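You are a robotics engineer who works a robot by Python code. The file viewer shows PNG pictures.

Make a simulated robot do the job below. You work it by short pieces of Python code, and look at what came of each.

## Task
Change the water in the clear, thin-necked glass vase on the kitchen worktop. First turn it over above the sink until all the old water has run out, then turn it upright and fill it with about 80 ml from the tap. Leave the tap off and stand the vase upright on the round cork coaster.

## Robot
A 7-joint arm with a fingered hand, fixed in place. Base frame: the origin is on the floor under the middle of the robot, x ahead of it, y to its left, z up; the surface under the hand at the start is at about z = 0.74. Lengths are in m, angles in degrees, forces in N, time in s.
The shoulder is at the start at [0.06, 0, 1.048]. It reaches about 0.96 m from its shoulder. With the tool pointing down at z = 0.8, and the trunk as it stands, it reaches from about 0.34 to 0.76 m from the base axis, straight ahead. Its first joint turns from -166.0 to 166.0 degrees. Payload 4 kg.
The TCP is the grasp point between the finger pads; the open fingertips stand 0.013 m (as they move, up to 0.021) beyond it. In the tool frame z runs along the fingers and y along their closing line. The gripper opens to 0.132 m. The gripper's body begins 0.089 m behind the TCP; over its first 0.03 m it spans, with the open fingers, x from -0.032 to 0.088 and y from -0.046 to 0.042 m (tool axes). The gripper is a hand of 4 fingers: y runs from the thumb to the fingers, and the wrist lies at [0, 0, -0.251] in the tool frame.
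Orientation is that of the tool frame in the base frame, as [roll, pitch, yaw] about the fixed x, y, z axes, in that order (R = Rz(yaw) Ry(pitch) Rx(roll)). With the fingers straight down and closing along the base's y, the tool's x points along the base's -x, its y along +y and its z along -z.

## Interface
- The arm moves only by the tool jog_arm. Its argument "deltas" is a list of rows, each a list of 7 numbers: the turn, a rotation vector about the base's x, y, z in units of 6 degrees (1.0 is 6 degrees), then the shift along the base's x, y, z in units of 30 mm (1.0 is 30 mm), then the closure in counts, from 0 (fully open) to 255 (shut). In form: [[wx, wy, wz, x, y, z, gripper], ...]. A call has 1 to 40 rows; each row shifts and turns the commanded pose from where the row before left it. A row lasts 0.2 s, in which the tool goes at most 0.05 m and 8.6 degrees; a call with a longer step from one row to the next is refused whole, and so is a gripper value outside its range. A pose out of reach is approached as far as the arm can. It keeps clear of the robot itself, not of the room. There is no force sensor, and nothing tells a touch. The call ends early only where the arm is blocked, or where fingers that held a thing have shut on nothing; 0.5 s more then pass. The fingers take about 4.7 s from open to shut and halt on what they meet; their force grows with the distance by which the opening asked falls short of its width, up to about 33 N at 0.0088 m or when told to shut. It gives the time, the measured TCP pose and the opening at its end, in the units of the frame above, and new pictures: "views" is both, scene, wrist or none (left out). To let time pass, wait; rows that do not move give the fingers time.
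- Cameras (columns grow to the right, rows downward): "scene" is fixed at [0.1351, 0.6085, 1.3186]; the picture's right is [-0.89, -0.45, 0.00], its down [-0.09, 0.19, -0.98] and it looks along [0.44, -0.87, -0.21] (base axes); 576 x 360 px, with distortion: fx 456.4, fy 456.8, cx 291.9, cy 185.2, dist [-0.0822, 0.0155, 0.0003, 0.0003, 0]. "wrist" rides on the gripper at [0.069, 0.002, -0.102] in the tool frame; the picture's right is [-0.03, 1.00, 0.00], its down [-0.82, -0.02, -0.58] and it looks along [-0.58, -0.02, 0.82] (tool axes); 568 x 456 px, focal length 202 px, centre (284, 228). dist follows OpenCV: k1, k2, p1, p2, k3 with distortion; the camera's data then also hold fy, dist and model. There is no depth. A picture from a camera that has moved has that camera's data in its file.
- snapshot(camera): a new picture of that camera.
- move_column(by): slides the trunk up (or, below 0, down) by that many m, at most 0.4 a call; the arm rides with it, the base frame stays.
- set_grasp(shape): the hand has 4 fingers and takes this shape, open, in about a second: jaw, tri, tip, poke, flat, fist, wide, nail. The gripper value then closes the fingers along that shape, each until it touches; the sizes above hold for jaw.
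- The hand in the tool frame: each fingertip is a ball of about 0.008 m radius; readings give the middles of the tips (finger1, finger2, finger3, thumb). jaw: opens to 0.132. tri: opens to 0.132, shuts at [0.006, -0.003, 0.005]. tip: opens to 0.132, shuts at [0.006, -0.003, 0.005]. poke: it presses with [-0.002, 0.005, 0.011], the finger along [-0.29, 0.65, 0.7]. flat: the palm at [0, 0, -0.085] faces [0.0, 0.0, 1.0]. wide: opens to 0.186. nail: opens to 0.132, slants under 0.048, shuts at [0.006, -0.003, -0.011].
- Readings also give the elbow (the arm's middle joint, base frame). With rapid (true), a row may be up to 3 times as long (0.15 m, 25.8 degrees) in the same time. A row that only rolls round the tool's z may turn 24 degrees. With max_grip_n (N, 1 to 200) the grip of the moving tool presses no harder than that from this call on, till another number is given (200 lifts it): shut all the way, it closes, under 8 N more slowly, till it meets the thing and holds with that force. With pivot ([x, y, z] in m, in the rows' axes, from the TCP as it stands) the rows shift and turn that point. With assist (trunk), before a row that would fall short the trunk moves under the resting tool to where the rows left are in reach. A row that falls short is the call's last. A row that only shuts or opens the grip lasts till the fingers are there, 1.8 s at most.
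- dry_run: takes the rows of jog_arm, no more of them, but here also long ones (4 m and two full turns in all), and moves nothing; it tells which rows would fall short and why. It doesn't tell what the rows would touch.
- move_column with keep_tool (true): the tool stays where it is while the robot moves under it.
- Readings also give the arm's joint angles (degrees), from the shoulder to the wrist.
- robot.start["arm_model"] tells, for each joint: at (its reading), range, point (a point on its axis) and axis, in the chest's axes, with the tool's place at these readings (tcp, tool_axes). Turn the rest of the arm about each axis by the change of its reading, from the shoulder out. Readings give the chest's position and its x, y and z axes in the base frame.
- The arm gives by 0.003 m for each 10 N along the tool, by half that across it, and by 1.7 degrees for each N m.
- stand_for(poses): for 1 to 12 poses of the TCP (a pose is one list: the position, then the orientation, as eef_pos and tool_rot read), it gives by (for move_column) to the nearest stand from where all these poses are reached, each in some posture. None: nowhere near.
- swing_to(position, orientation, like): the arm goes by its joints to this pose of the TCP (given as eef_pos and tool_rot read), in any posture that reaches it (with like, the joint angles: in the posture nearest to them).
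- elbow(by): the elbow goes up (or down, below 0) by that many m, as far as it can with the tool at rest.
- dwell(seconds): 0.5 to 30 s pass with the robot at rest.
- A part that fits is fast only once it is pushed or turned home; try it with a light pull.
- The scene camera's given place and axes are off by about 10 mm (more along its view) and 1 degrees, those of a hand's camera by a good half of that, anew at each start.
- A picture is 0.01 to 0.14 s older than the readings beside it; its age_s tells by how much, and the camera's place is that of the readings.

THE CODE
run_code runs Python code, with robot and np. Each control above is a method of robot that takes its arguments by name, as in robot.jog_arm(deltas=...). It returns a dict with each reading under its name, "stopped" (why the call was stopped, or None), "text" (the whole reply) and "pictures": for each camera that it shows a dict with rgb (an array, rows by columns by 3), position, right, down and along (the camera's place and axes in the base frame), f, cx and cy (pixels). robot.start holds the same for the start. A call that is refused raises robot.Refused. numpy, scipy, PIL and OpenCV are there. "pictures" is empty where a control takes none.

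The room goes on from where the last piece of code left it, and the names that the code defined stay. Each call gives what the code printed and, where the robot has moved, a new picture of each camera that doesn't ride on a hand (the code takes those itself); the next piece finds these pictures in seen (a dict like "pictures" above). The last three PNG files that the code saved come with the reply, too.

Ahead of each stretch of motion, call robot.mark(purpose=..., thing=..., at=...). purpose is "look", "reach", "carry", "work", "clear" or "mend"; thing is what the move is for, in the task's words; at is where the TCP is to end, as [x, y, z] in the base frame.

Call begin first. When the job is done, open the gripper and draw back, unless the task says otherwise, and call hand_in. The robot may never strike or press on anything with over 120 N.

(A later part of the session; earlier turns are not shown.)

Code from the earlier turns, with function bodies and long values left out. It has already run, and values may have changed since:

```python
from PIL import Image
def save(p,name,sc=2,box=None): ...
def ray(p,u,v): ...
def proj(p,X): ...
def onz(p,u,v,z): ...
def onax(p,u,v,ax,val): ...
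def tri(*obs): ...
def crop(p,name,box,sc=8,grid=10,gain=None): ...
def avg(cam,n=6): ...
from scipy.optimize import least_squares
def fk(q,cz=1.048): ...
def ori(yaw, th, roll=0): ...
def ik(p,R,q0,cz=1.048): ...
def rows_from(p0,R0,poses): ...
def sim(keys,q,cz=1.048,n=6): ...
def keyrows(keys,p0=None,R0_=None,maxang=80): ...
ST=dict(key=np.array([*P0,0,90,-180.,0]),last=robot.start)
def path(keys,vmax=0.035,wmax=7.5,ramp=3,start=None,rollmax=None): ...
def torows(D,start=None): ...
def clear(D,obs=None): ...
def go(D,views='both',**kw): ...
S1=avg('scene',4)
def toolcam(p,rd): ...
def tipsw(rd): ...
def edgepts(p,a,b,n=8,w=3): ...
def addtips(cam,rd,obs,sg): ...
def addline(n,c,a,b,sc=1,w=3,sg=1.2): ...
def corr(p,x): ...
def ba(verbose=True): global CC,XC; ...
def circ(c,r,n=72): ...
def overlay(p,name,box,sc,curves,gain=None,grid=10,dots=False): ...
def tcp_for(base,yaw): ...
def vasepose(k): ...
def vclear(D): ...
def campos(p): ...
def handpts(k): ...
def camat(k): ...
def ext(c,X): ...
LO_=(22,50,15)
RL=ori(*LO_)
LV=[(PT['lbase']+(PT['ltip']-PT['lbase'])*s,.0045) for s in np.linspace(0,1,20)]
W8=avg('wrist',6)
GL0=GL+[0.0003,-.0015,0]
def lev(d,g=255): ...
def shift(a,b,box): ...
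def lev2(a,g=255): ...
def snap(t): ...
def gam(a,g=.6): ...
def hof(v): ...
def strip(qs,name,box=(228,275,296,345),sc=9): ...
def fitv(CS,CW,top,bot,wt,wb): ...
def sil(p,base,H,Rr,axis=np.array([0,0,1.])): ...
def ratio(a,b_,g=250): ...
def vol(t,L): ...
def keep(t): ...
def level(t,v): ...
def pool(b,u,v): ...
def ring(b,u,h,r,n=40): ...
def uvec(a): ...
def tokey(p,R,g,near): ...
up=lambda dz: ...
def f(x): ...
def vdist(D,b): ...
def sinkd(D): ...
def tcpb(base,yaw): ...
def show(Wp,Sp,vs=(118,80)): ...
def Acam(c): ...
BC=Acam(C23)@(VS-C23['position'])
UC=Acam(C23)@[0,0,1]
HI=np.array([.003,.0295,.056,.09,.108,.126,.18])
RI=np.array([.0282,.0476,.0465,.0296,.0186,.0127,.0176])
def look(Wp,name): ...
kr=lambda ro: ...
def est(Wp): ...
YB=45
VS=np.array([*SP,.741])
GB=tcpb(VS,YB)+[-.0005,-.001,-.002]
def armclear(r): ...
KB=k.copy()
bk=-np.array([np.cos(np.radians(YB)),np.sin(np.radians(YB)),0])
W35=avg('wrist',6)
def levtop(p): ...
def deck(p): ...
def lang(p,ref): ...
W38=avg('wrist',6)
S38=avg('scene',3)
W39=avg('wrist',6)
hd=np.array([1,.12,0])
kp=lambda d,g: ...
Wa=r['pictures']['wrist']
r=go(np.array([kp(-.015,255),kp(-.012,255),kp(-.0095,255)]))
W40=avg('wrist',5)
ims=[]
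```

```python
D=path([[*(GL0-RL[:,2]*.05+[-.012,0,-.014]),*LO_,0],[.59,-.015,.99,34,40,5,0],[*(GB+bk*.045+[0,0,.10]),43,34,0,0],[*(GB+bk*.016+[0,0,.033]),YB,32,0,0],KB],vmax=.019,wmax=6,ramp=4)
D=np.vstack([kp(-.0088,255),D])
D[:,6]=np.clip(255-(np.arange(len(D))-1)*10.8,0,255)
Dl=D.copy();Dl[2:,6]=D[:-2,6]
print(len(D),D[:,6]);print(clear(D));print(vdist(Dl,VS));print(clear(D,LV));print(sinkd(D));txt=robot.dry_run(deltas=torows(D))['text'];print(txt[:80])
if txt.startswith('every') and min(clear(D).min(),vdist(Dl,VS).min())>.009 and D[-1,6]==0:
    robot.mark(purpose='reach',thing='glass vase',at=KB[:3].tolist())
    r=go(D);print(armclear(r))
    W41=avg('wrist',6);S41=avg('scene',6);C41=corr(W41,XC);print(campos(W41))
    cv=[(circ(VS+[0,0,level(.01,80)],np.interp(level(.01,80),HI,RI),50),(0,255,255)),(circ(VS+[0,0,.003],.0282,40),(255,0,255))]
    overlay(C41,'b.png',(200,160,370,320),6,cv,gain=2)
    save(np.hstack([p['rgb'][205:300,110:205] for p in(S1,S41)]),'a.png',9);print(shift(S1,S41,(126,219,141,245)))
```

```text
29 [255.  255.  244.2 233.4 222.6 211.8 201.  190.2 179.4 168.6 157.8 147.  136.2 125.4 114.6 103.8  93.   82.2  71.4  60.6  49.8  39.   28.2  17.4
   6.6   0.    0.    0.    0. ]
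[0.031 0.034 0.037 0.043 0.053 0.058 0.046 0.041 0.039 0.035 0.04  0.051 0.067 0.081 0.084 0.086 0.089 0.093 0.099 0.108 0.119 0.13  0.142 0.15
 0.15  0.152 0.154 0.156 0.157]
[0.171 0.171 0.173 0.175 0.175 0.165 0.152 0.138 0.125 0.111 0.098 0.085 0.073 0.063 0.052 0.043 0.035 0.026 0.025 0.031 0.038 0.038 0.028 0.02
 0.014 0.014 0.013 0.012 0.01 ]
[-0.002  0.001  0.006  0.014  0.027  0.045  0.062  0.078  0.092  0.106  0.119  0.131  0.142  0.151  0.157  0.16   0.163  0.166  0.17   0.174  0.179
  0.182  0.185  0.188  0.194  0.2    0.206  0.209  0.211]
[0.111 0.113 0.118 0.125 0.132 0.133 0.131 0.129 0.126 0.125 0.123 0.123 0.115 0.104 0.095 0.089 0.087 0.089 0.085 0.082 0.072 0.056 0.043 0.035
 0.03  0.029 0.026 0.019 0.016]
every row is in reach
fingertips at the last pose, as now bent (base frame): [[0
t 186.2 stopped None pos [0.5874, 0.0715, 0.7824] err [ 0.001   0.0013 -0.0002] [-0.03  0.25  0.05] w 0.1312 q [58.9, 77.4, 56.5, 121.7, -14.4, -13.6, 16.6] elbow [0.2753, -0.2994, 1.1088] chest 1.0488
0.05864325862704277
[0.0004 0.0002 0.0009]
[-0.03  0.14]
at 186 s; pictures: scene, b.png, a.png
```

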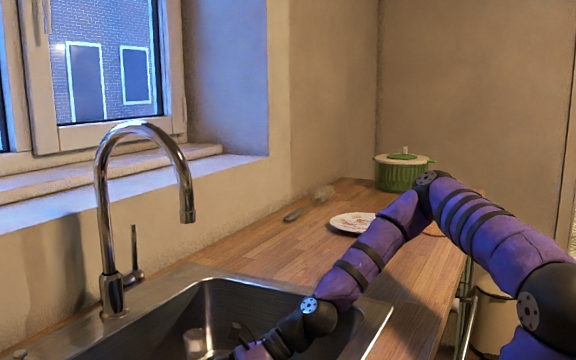

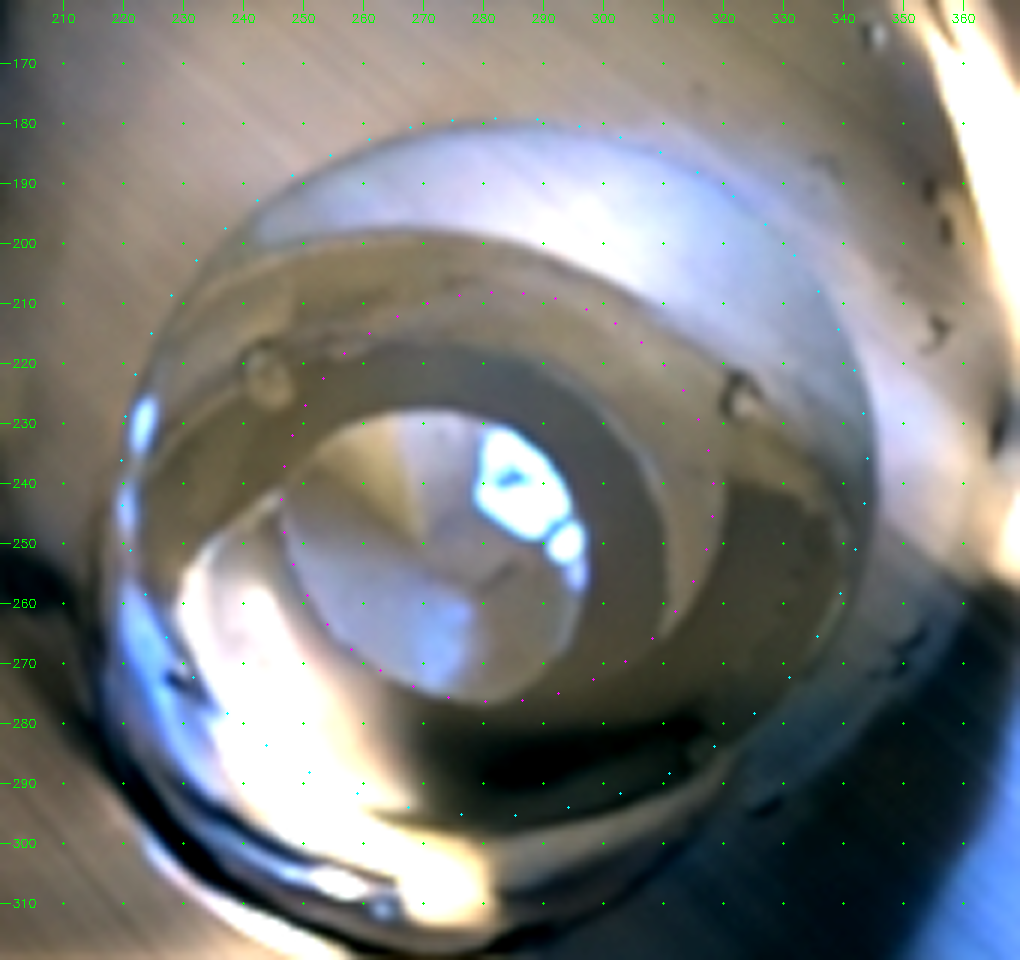

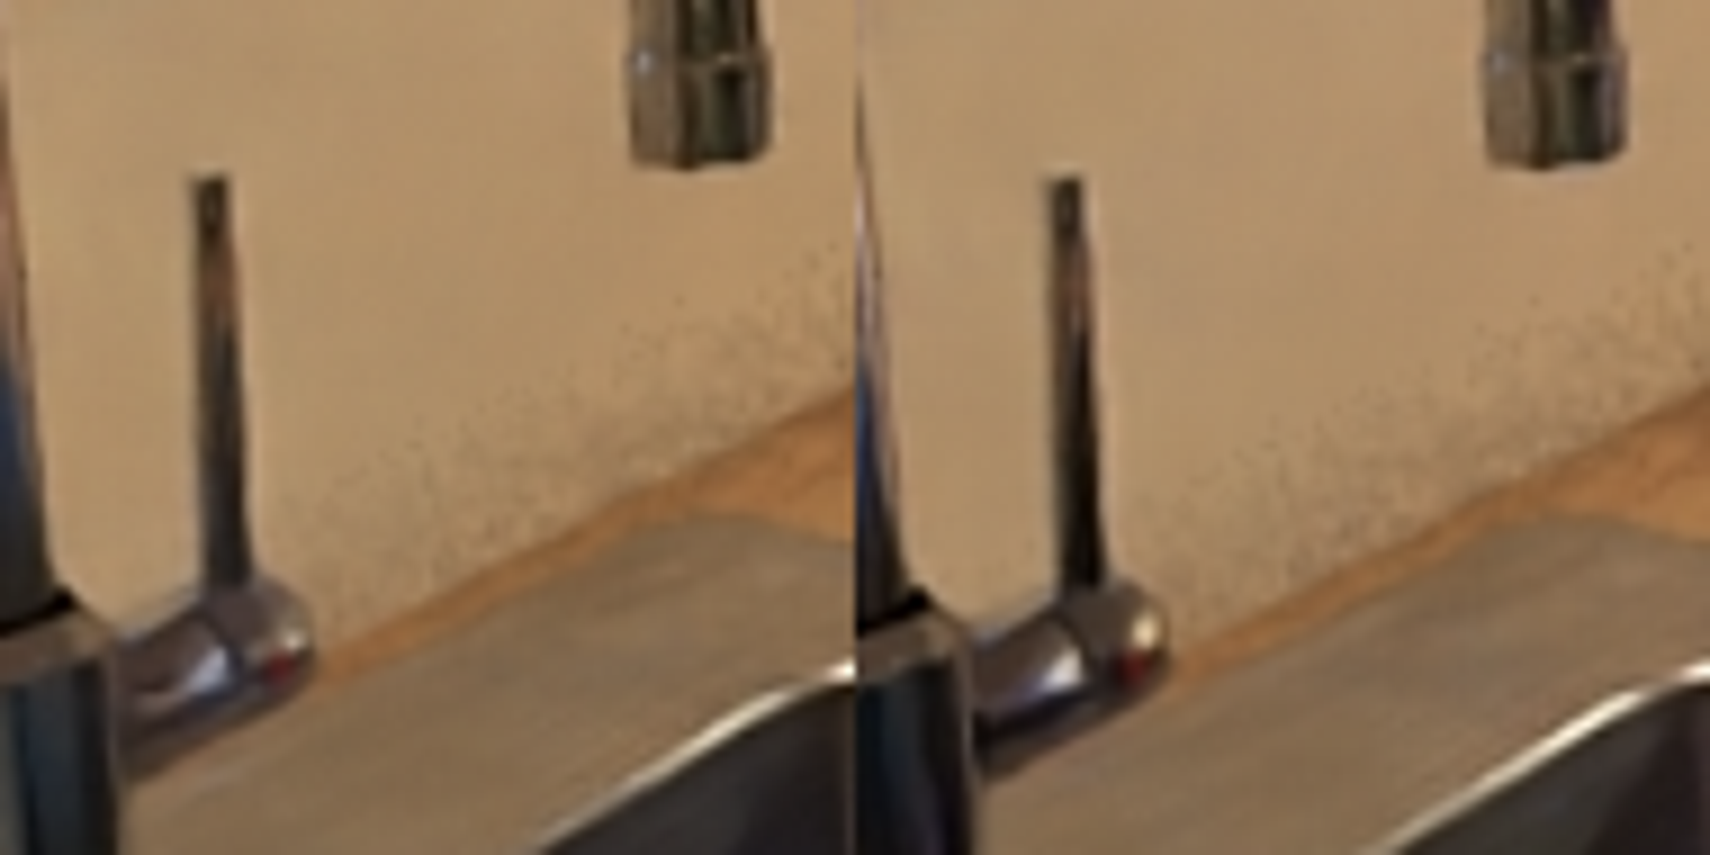

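```python
CSn=corr(S41,XC)
o=least_squares(lambda x:ext(CSn,circ([x[0],x[1],.917],x[2],200))-[418.8,223.8,455,235.1],[.32,-.69,.05],x_scale=.001);print(o.x,o.fun);CO=np.array([*o.x[:2],.917])
YC=-50;GC=tcpb(CO,YC)
k=KB.copy();k[2]+=.0005;k[6]=255
D=path([[*(GB+[-.004,-.004,.04]),YB,32,0,255],[.56,.04,.89,42,32,0,255],[.52,-.06,1.0,27,32,0,255],[.46,-.33,1.025,-15,32,0,255],[*(GC+[0,0,.025]),YC,32,0,255]],vmax=.034,wmax=6,ramp=4,start=k)
print(len(D),clear(D).min(),vclear(D).min(),sinkd(D).min());txt=robot.dry_run(deltas=torows(np.vstack([k,D,[*GC,YC,32,0,255]])))['text'];print(txt[:300])
print(np.array([vasepose(d)[0] for d in D[8:20]]))
if txt.startswith('every') and vclear(D).min()>.03:
    robot.mark(purpose='reach',thing='glass vase',at=k[:3].tolist())
    r=go(np.array([k]),max_grip_n=20);print(r['fingertips']);W42=r['pictures']['wrist']
    if .083<r['grip_width']<.093:
        robot.mark(purpose='carry',thing='glass vase to the cork coaster',at=GC.tolist())
        r=go(D);print(r['fingertips'])
        W43=avg('wrist',5);S43=avg('scene',3);C43=corr(W43,XC)
        overlay(C43,'w.png',(0,0,568,456),2.5,[(circ(CO,o.x[2]),(0,255,255))],grid=40);crop(S43,'s.png',(340,110,540,270),6)
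```

```text
[ 0.3167 -0.691   0.0509] [-0.0674  0.2325  0.0663 -0.2158]
32 0.107 0.054 0.023
every row is in reach
fingertips at the last pose, as now bent (base frame): [[0.269, -0.746, 0.974], [0.257, -0.732, 0.944], [0.37, -0.636, 0.944], [0.382, -0.651, 0.974]]
[[ 0.5322 -0.0271  0.9385]
 [ 0.5232 -0.055   0.9548]
 [ 0.5143 -0.0869  0.9614]
 [ 0.5069 -0.1195  0.9666]
 [ 0.5002 -0.1525  0.9707]
 [ 0.4939 -0.1855  0.9741]
 [ 0.4875 -0.2187  0.9767]
 [ 0.4809 -0.2518  0.9788]
 [ 0.4738 -0.2849  0.9801]
 [ 0.4657 -0.3177  0.9808]
 [ 0.4564 -0.3503  0.9808]
 [ 0.4465 -0.3825  0.9802]]
t 189.3 stopped None pos [0.5877, 0.0728, 0.7832] err [0.0013 0.0026 0.0001] [-0.03  0.25  0.05] w 0.0864 q [58.8, 77.3, 56.5, 121.8, -14.3, -13.7, 16.6] elbow [0.2741, -0.2942, 1.1095] chest 1.0488
[[0.0179, 0.0491, 0.0044], [-0.0185, 0.0511, 0.0061], [-0.0177, -0.0529, 0.0051], [0.0195, -0.0515, 0.0056]]
t 196.2 stopped None pos [0.3163, -0.6879, 0.9857] err [ 0.001   0.0014 -0.0004] [ 0.13 -0.31  0.21] w 0.0857 q [106.8, 48.5, 45.8, 91.5, 15.4, -1.3, 35.9] elbow [0.0003, -0.2925, 1.2759] chest 1.0488
[[0.0179, 0.0491, 0.0044], [-0.0179, 0.0509, 0.0053], [-0.0177, -0.0529, 0.0051], [0.0195, -0.0515, 0.0056]]
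at 196 s; pictures: scene, w.png, s.png
```

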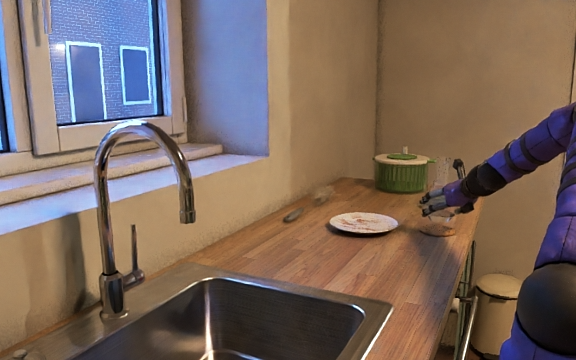

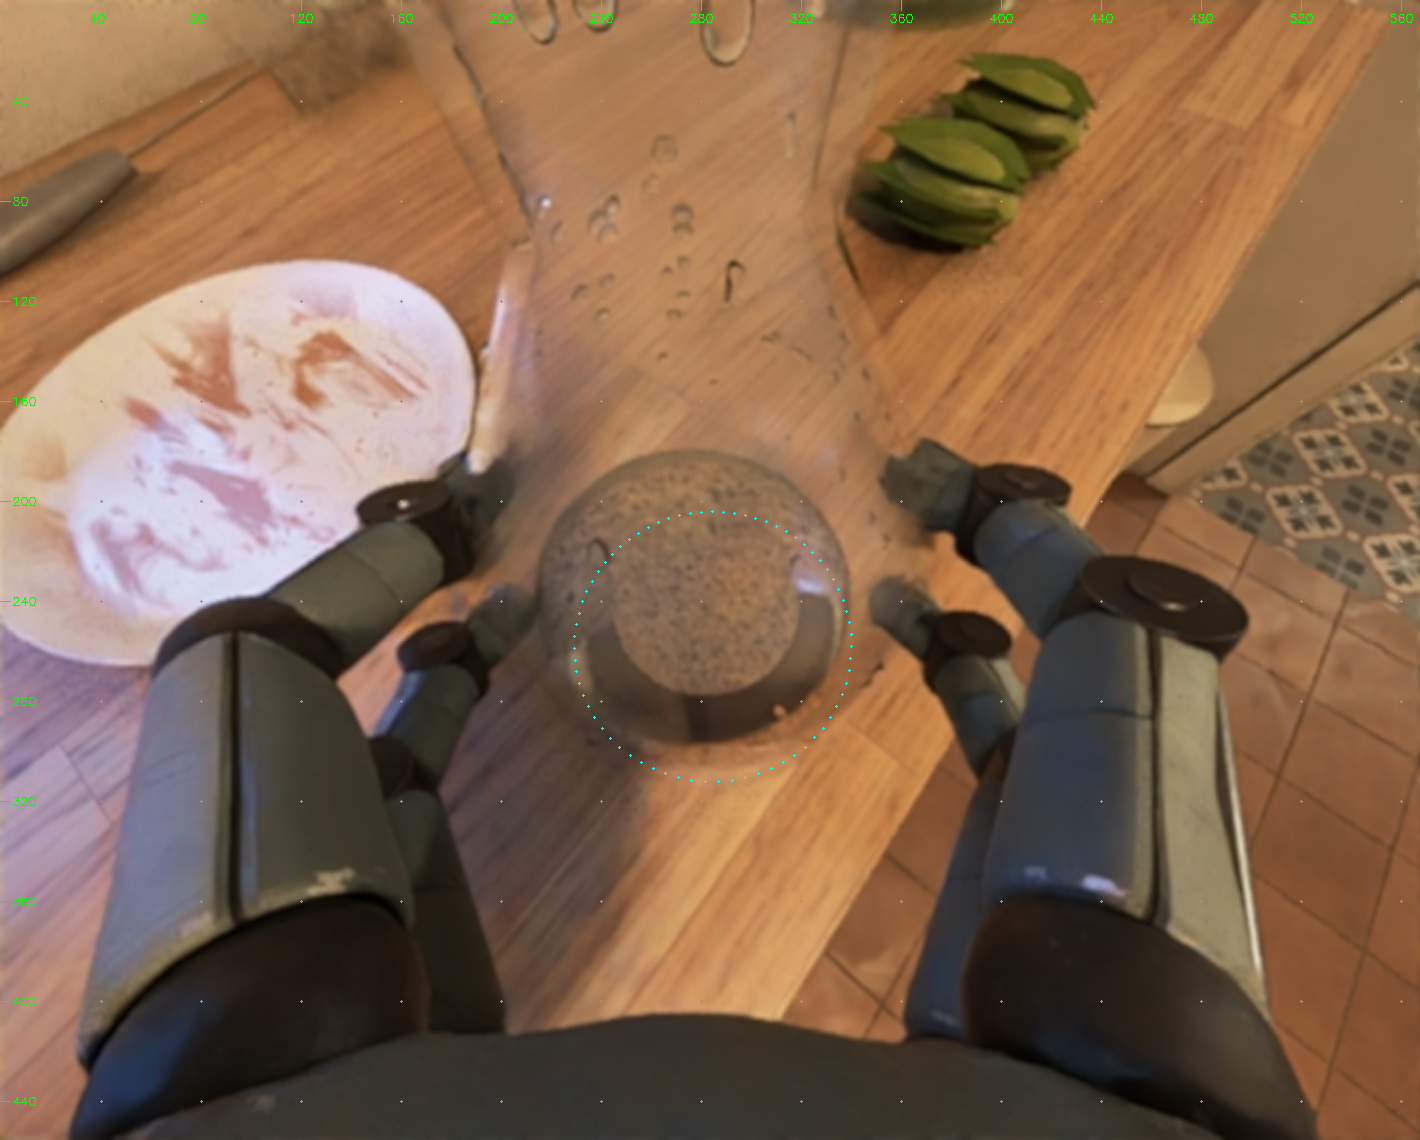

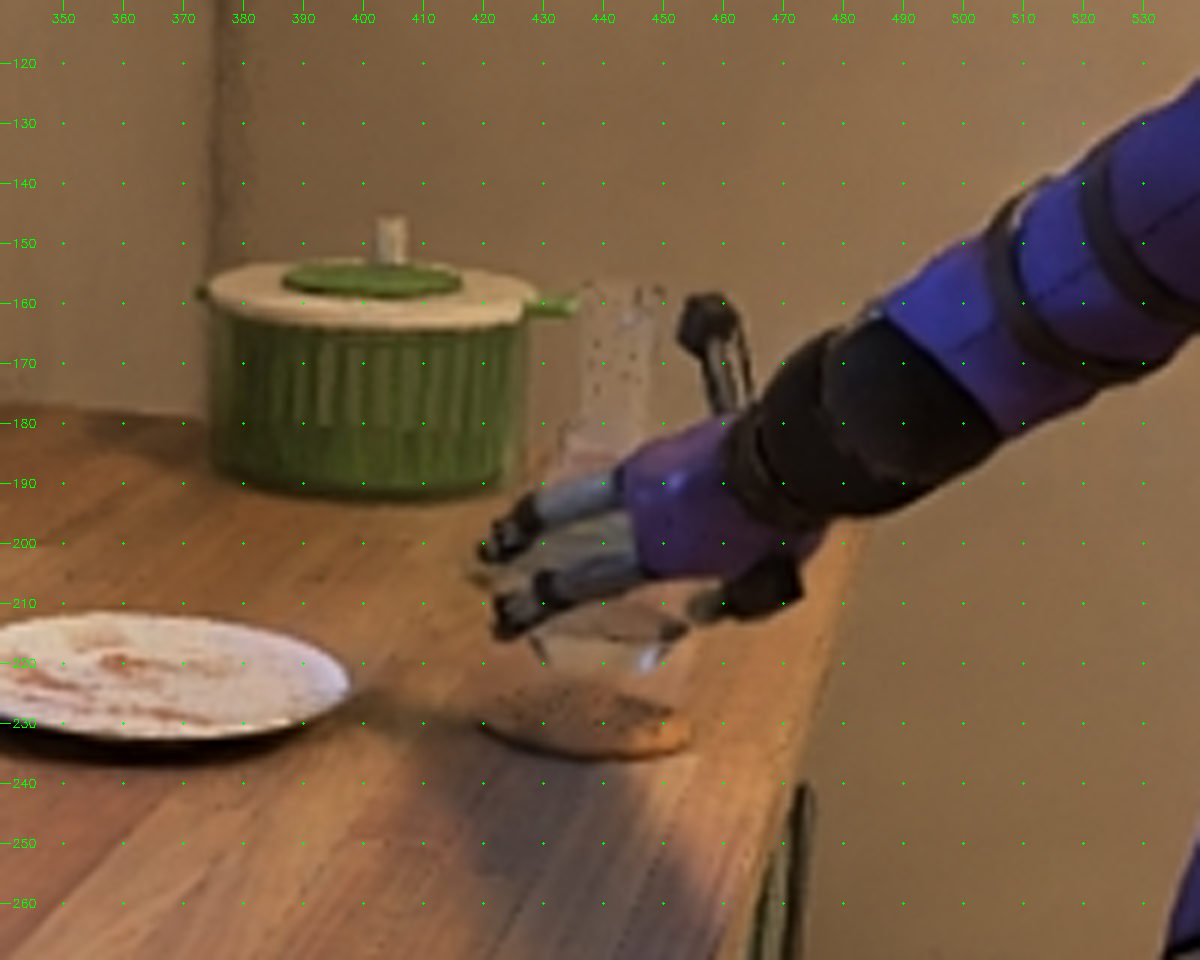

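```python
W43=avg('wrist',6);C43=corr(W43,XC)
crop(W43,'a.png',(195,165,365,325),7,gain=2.5)
print(C43['position']+Acam(C43).T@BC,Acam(C43).T@UC,campos(W43))
for uv in((277,246),(279,248)):print(tri((C43,*uv),(CSn,436.9,229.3)),onz(C43,*uv,.916))
```

```text
[ 0.3166 -0.6913  0.9447] [-0.0024  0.0005  0.9999] [0.     0.     0.0013]
(array([ 0.321 , -0.6914,  0.9178]), [0.0047, 0.0047]) [ 0.3263 -0.6917  0.916 ]
(array([ 0.3197, -0.6912,  0.9175]), [0.0035, 0.0035]) [ 0.3236 -0.6914  0.916 ]
at 196 s; pictures: a.png
```

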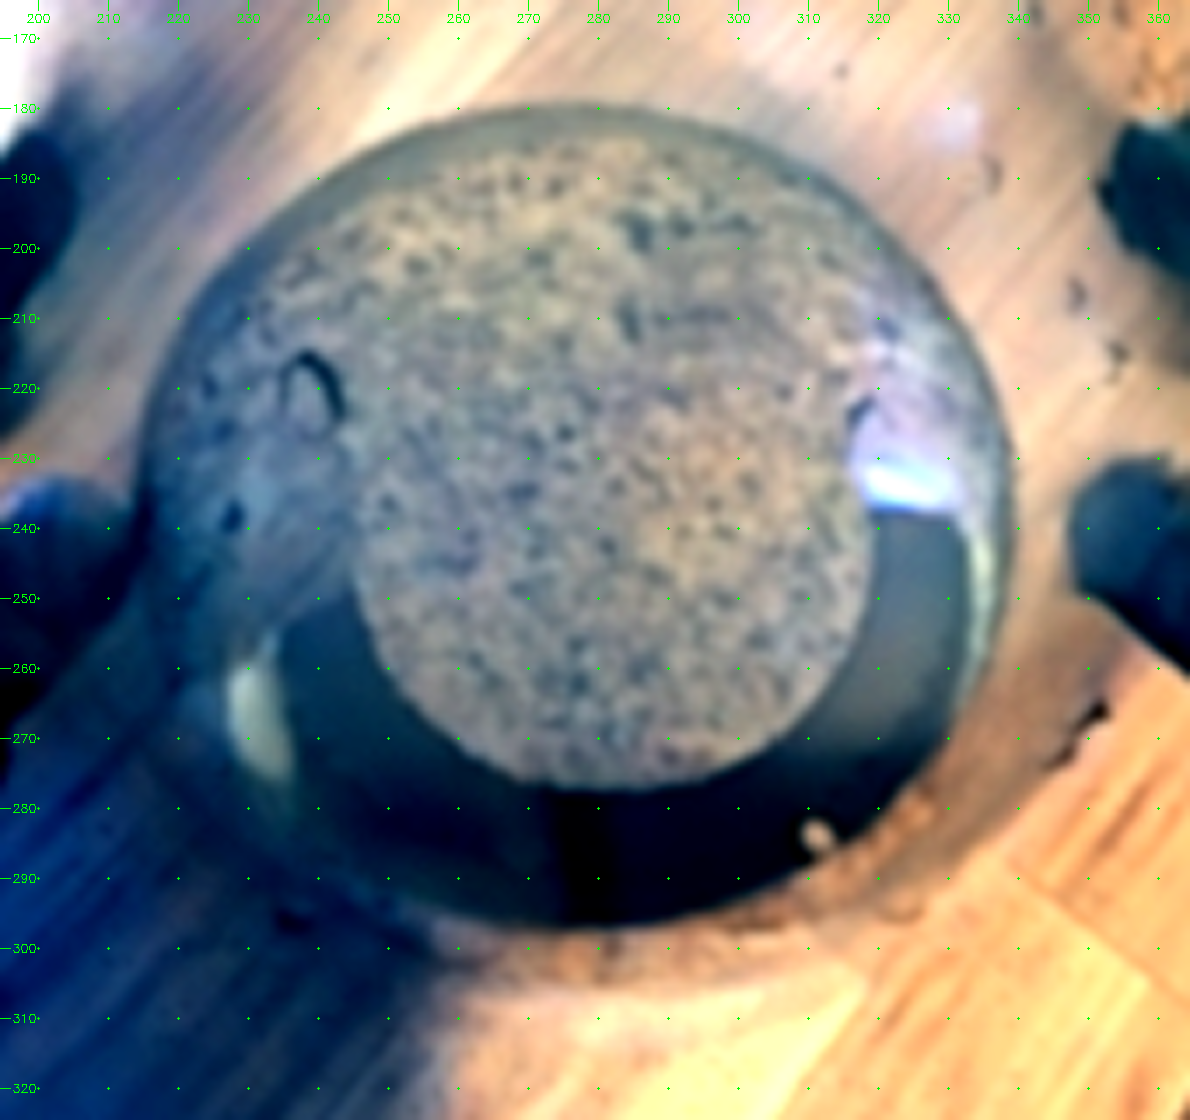

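```python
k=ST['key'].copy();T=k[:3]+[.0055,-.001,-.029]
D=np.array([[*(k[:3]+[.003,-.0005,-.006]),YC,32,0,255]]+[[*(T+[0,0,dz]),YC,32,0,255] for dz in(.014,.007,.003,0)])
robot.mark(purpose='carry',thing='glass vase onto the cork coaster',at=T.tolist())
r=go(D);print(r['fingertips'])
W44=avg('wrist',4);S44=avg('scene',4);print(campos(W44))
save(np.hstack([p['rgb'][:330,170:390] for p in(W43,W44)]),'w.png',3.5);crop(S44,'s.png',(400,150,490,250),10)
print(shift(W43,W44,(205,2,305,30)),shift(W43,W44,(225,50,305,130)))
```

```text
t 197.7 stopped None pos [0.3221, -0.6888, 0.959] err [0.0013 0.0015 0.0019] [ 0.13 -0.31  0.21] w 0.0857 q [106.2, 52.2, 46.3, 91.6, 14.2, -4.3, 34.8] elbow [0.0003, -0.3037, 1.2562] chest 1.0489
[[0.0179, 0.0491, 0.0044], [-0.0179, 0.0509, 0.0053], [-0.0177, -0.0529, 0.0051], [0.0195, -0.0515, 0.0056]]
[ 0.0007 -0.0005  0.002 ]
[0.28 1.48] [0.08 0.2 ]
at 198 s; pictures: scene, w.png, s.png
```

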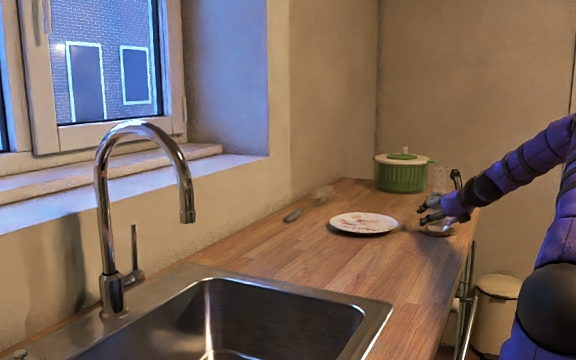

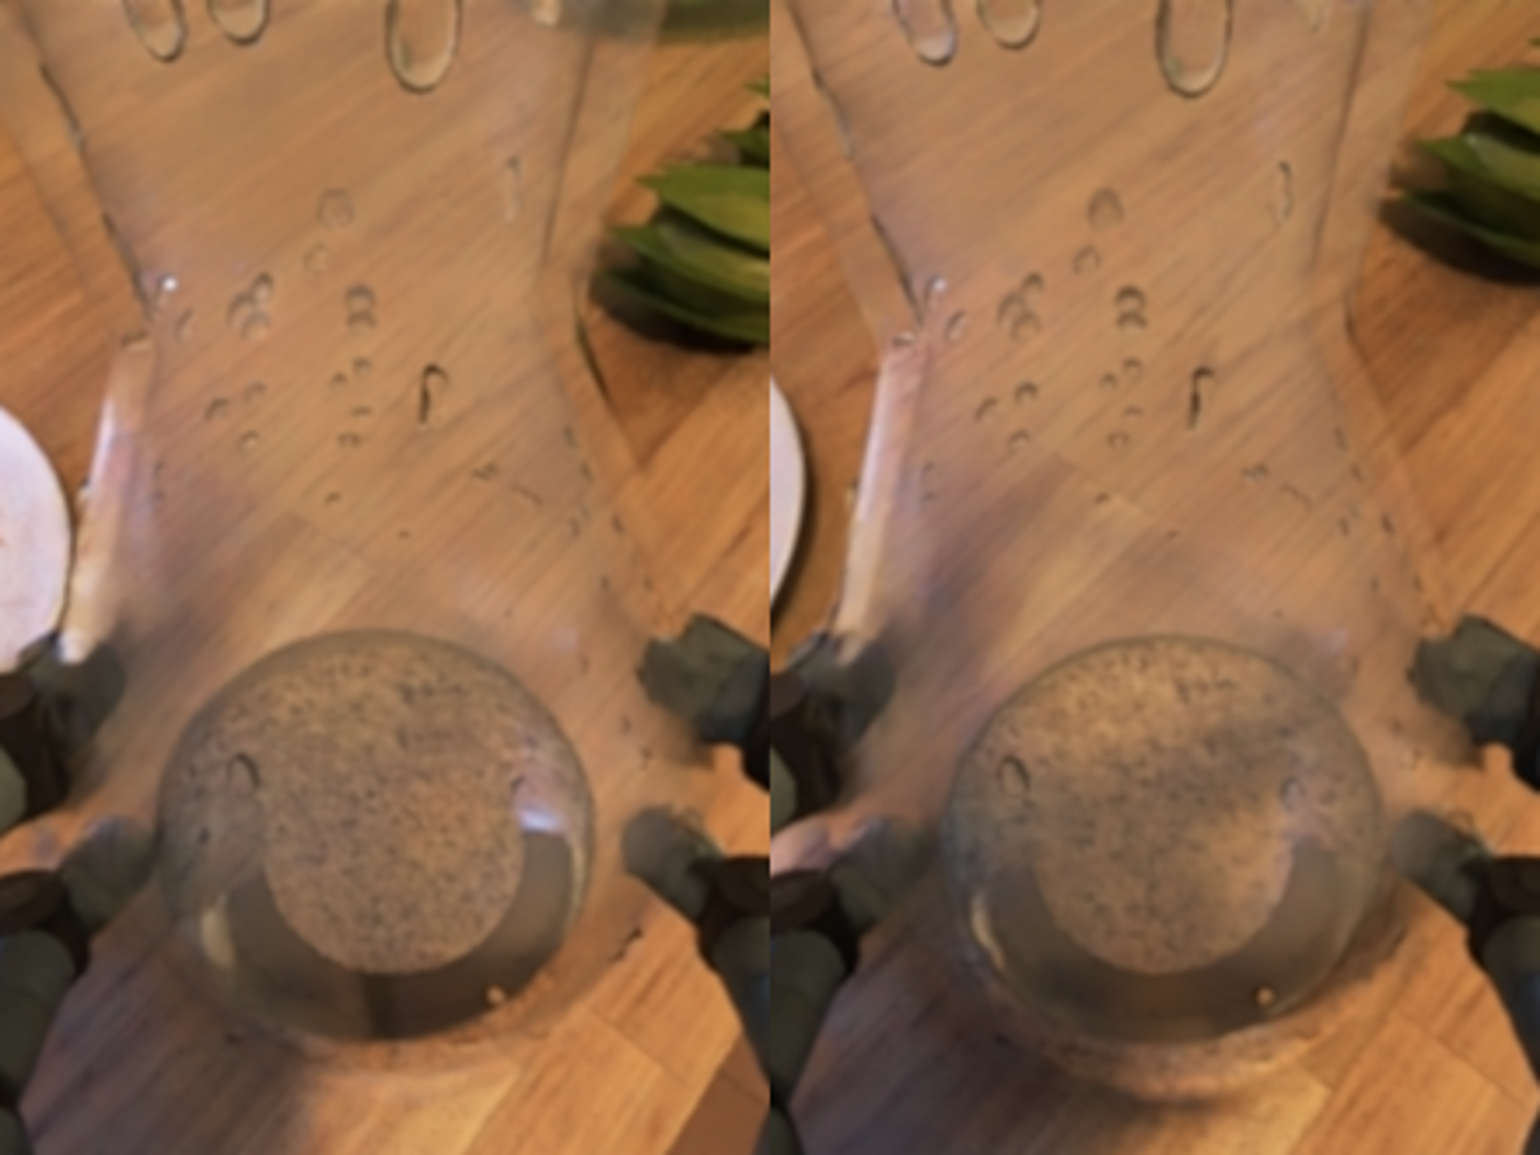

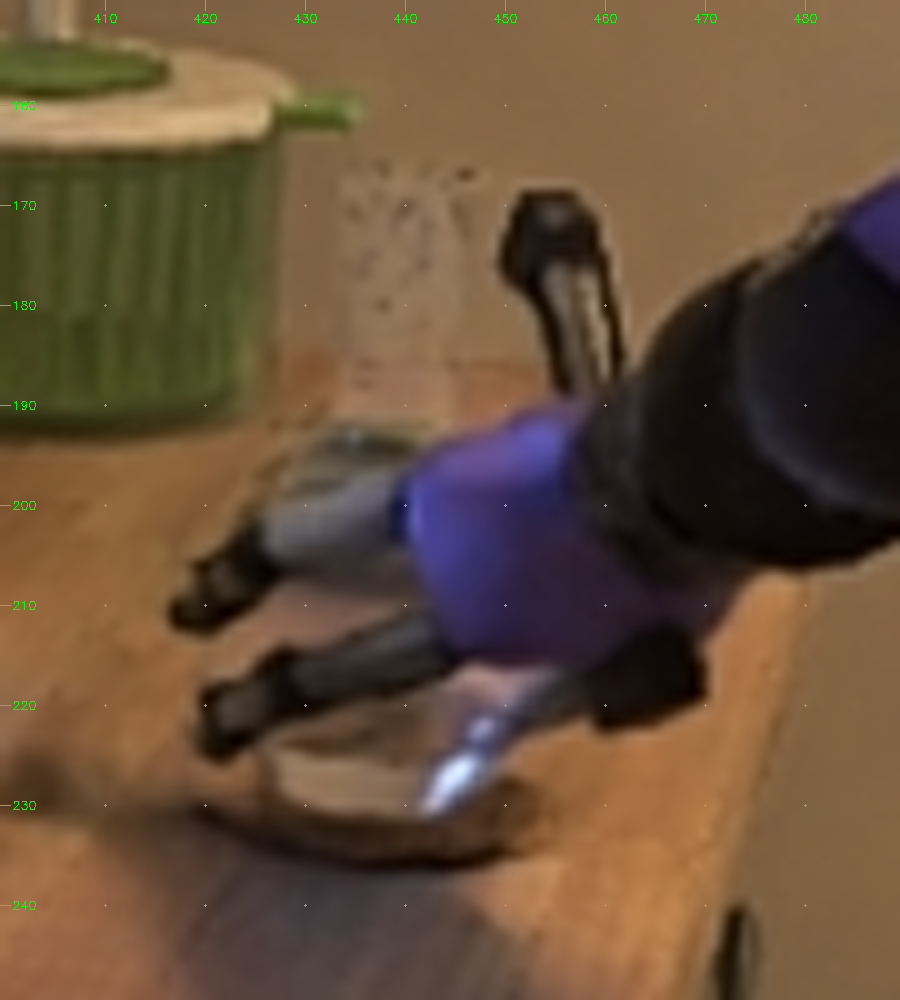

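```python
T2=T-[0,0,.0015];RC=ori(YC,32);END=T2-RC[:,2]*.15+[0,0,.03]
robot.mark(purpose='clear',thing='glass vase',at=END.tolist())
r=go(np.array([[*T2,YC,32,0,255],[*T2,YC,32,0,255],[*T2,YC,32,0,0]]))
W45=avg('wrist',5);C45=corr(W45,XC)
VF=C45['position']+Acam(C45).T@BC;print(VF)
D=path([[*END,YC,32,0,0]],vmax=.028,ramp=3);txt=robot.dry_run(deltas=torows(D))['text'];print(txt[:60],vdist(D,VF))
if r['grip_width']>.128 and txt.startswith('every'): r=go(D)
W46=avg('wrist',5);S46=avg('scene',8)
crop(W45,'a.png',(195,160,370,330),6,gain=2);save(W46,'w.png',2.2);save(S46,'s.png',3)
print(shift(S1,S46,(126,219,141,245)),shift(S1,S46,(345,222,400,238)))
```

```text
t 200.2 stopped None pos [0.3225, -0.6897, 0.9557] err [0.0017 0.0006 0.0001] [ 0.13 -0.31  0.21] w 0.1318 q [106.3, 52.5, 46.4, 91.7, 14.0, -4.6, 34.7] elbow [-0.0009, -0.3037, 1.2496] chest 1.0488
[ 0.3227 -0.6917  0.9123]
every row is in reach
fingertips at the last pose, as now be [0.013 0.019 0.027 0.041 0.062 0.085 0.098 0.106 0.11 ]
t 202.3 stopped None pos [0.2412, -0.5914, 1.0643] err [ 0.0022  0.0014 -0.0008] [ 0.09 -0.27  0.12] w 0.1318 q [133.7, 34.5, 66.0, 111.8, 15.4, 0.9, 37.2] elbow [-0.069, -0.182, 1.347] chest 1.0489
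[-0.07  0.05] [-0.1  -0.03]
at 202 s; pictures: scene, a.png, w.png, s.png
```

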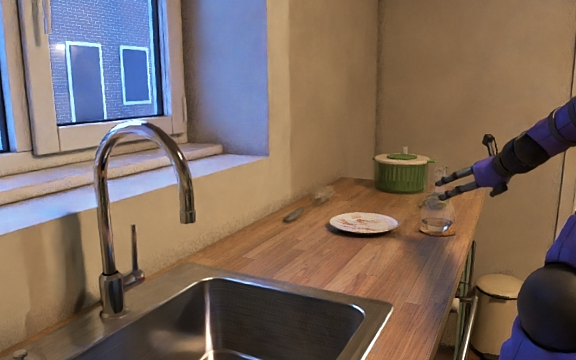

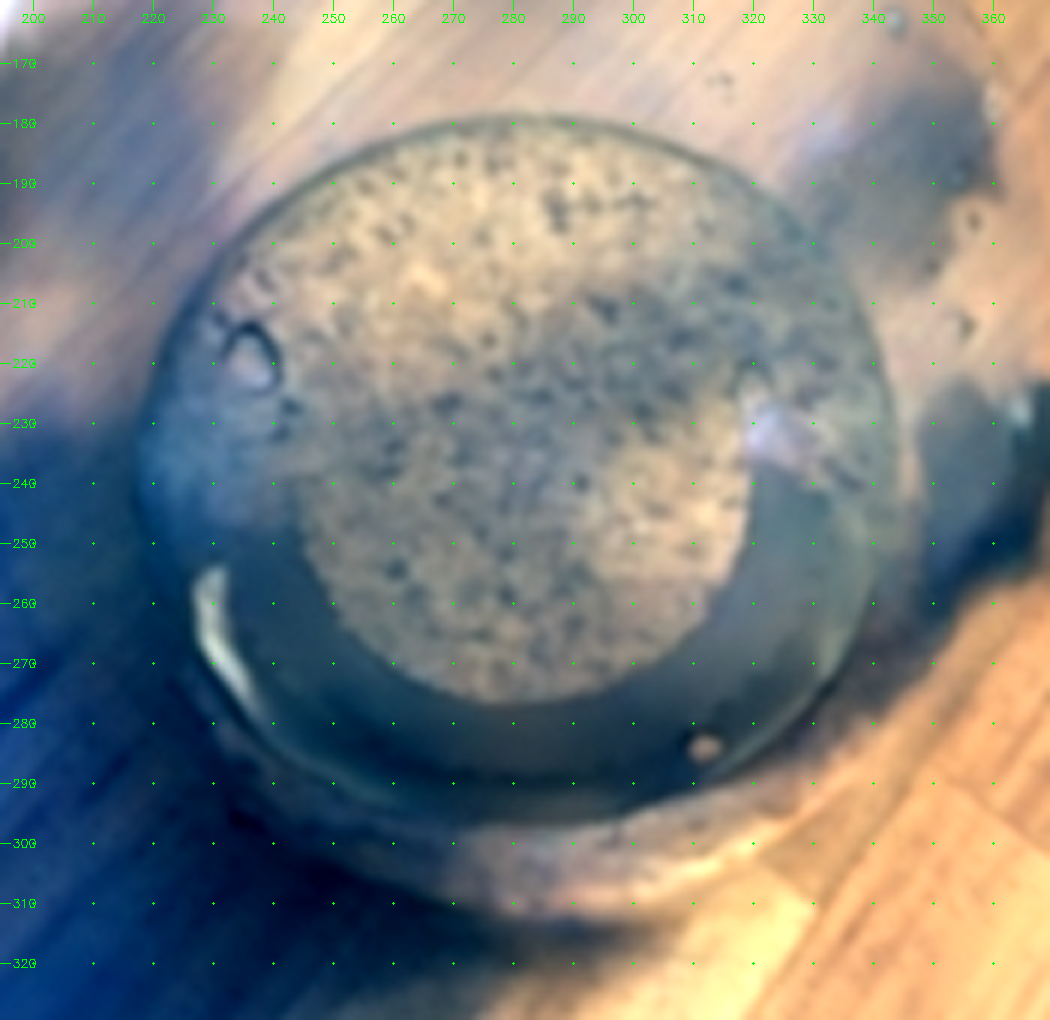

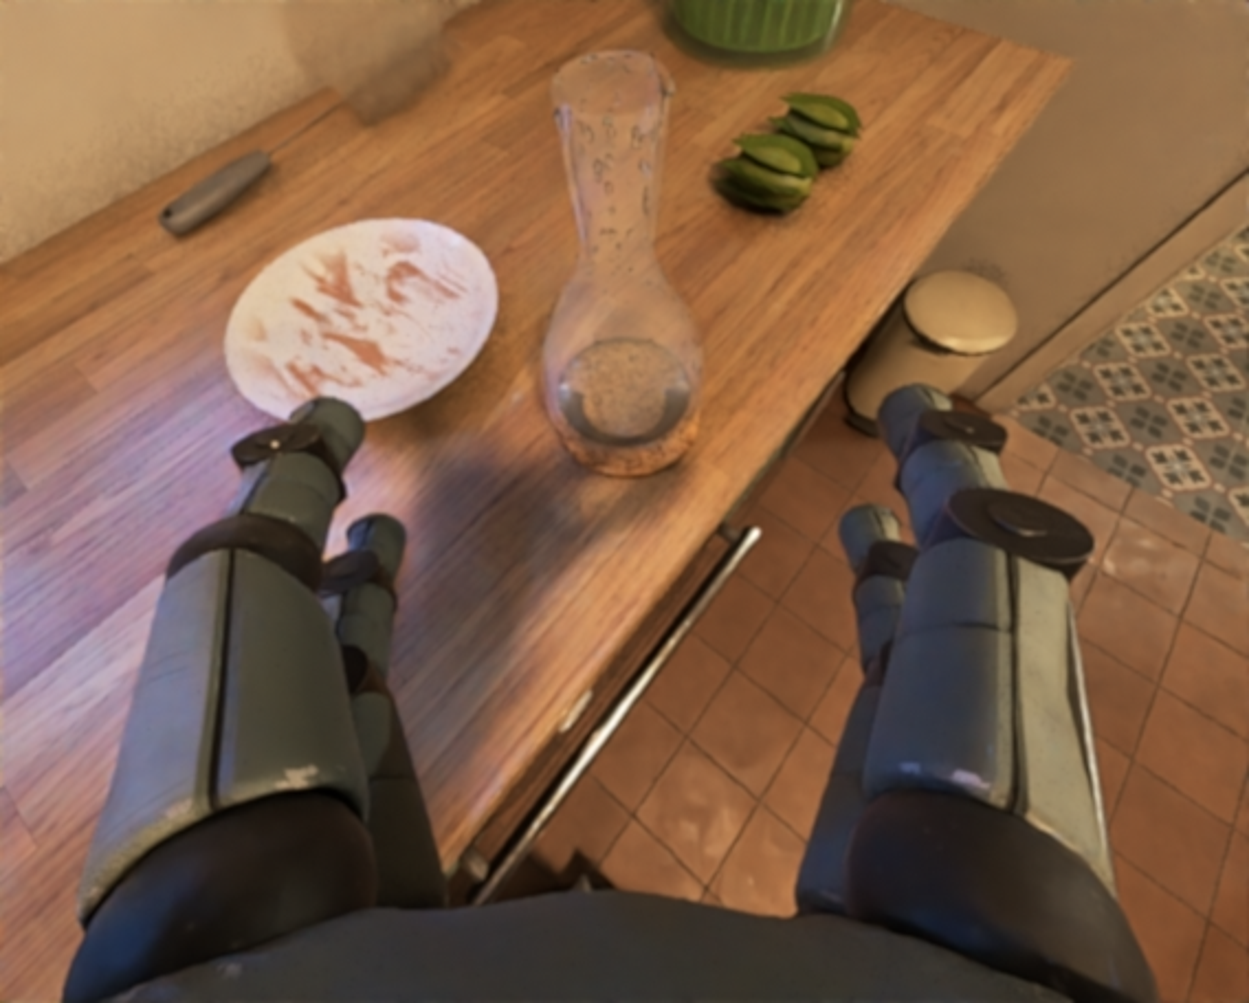

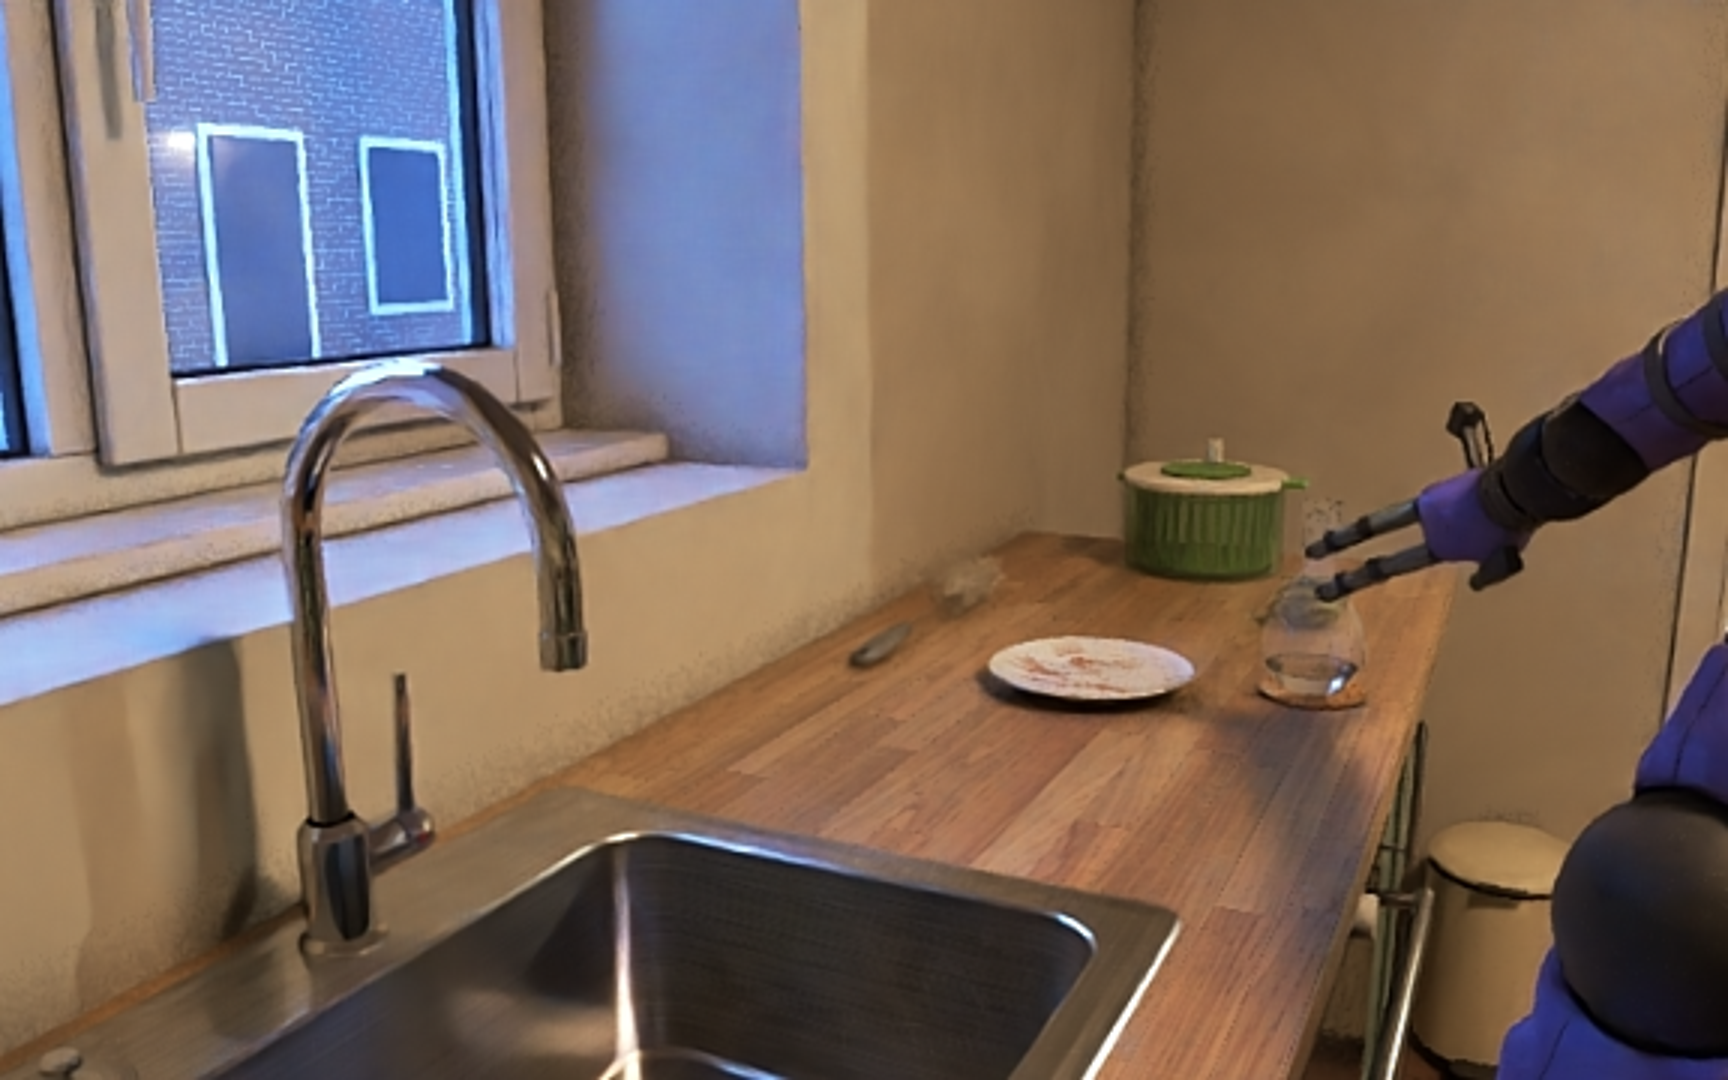

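Request:
hand_in()

```text
Handed in.
```

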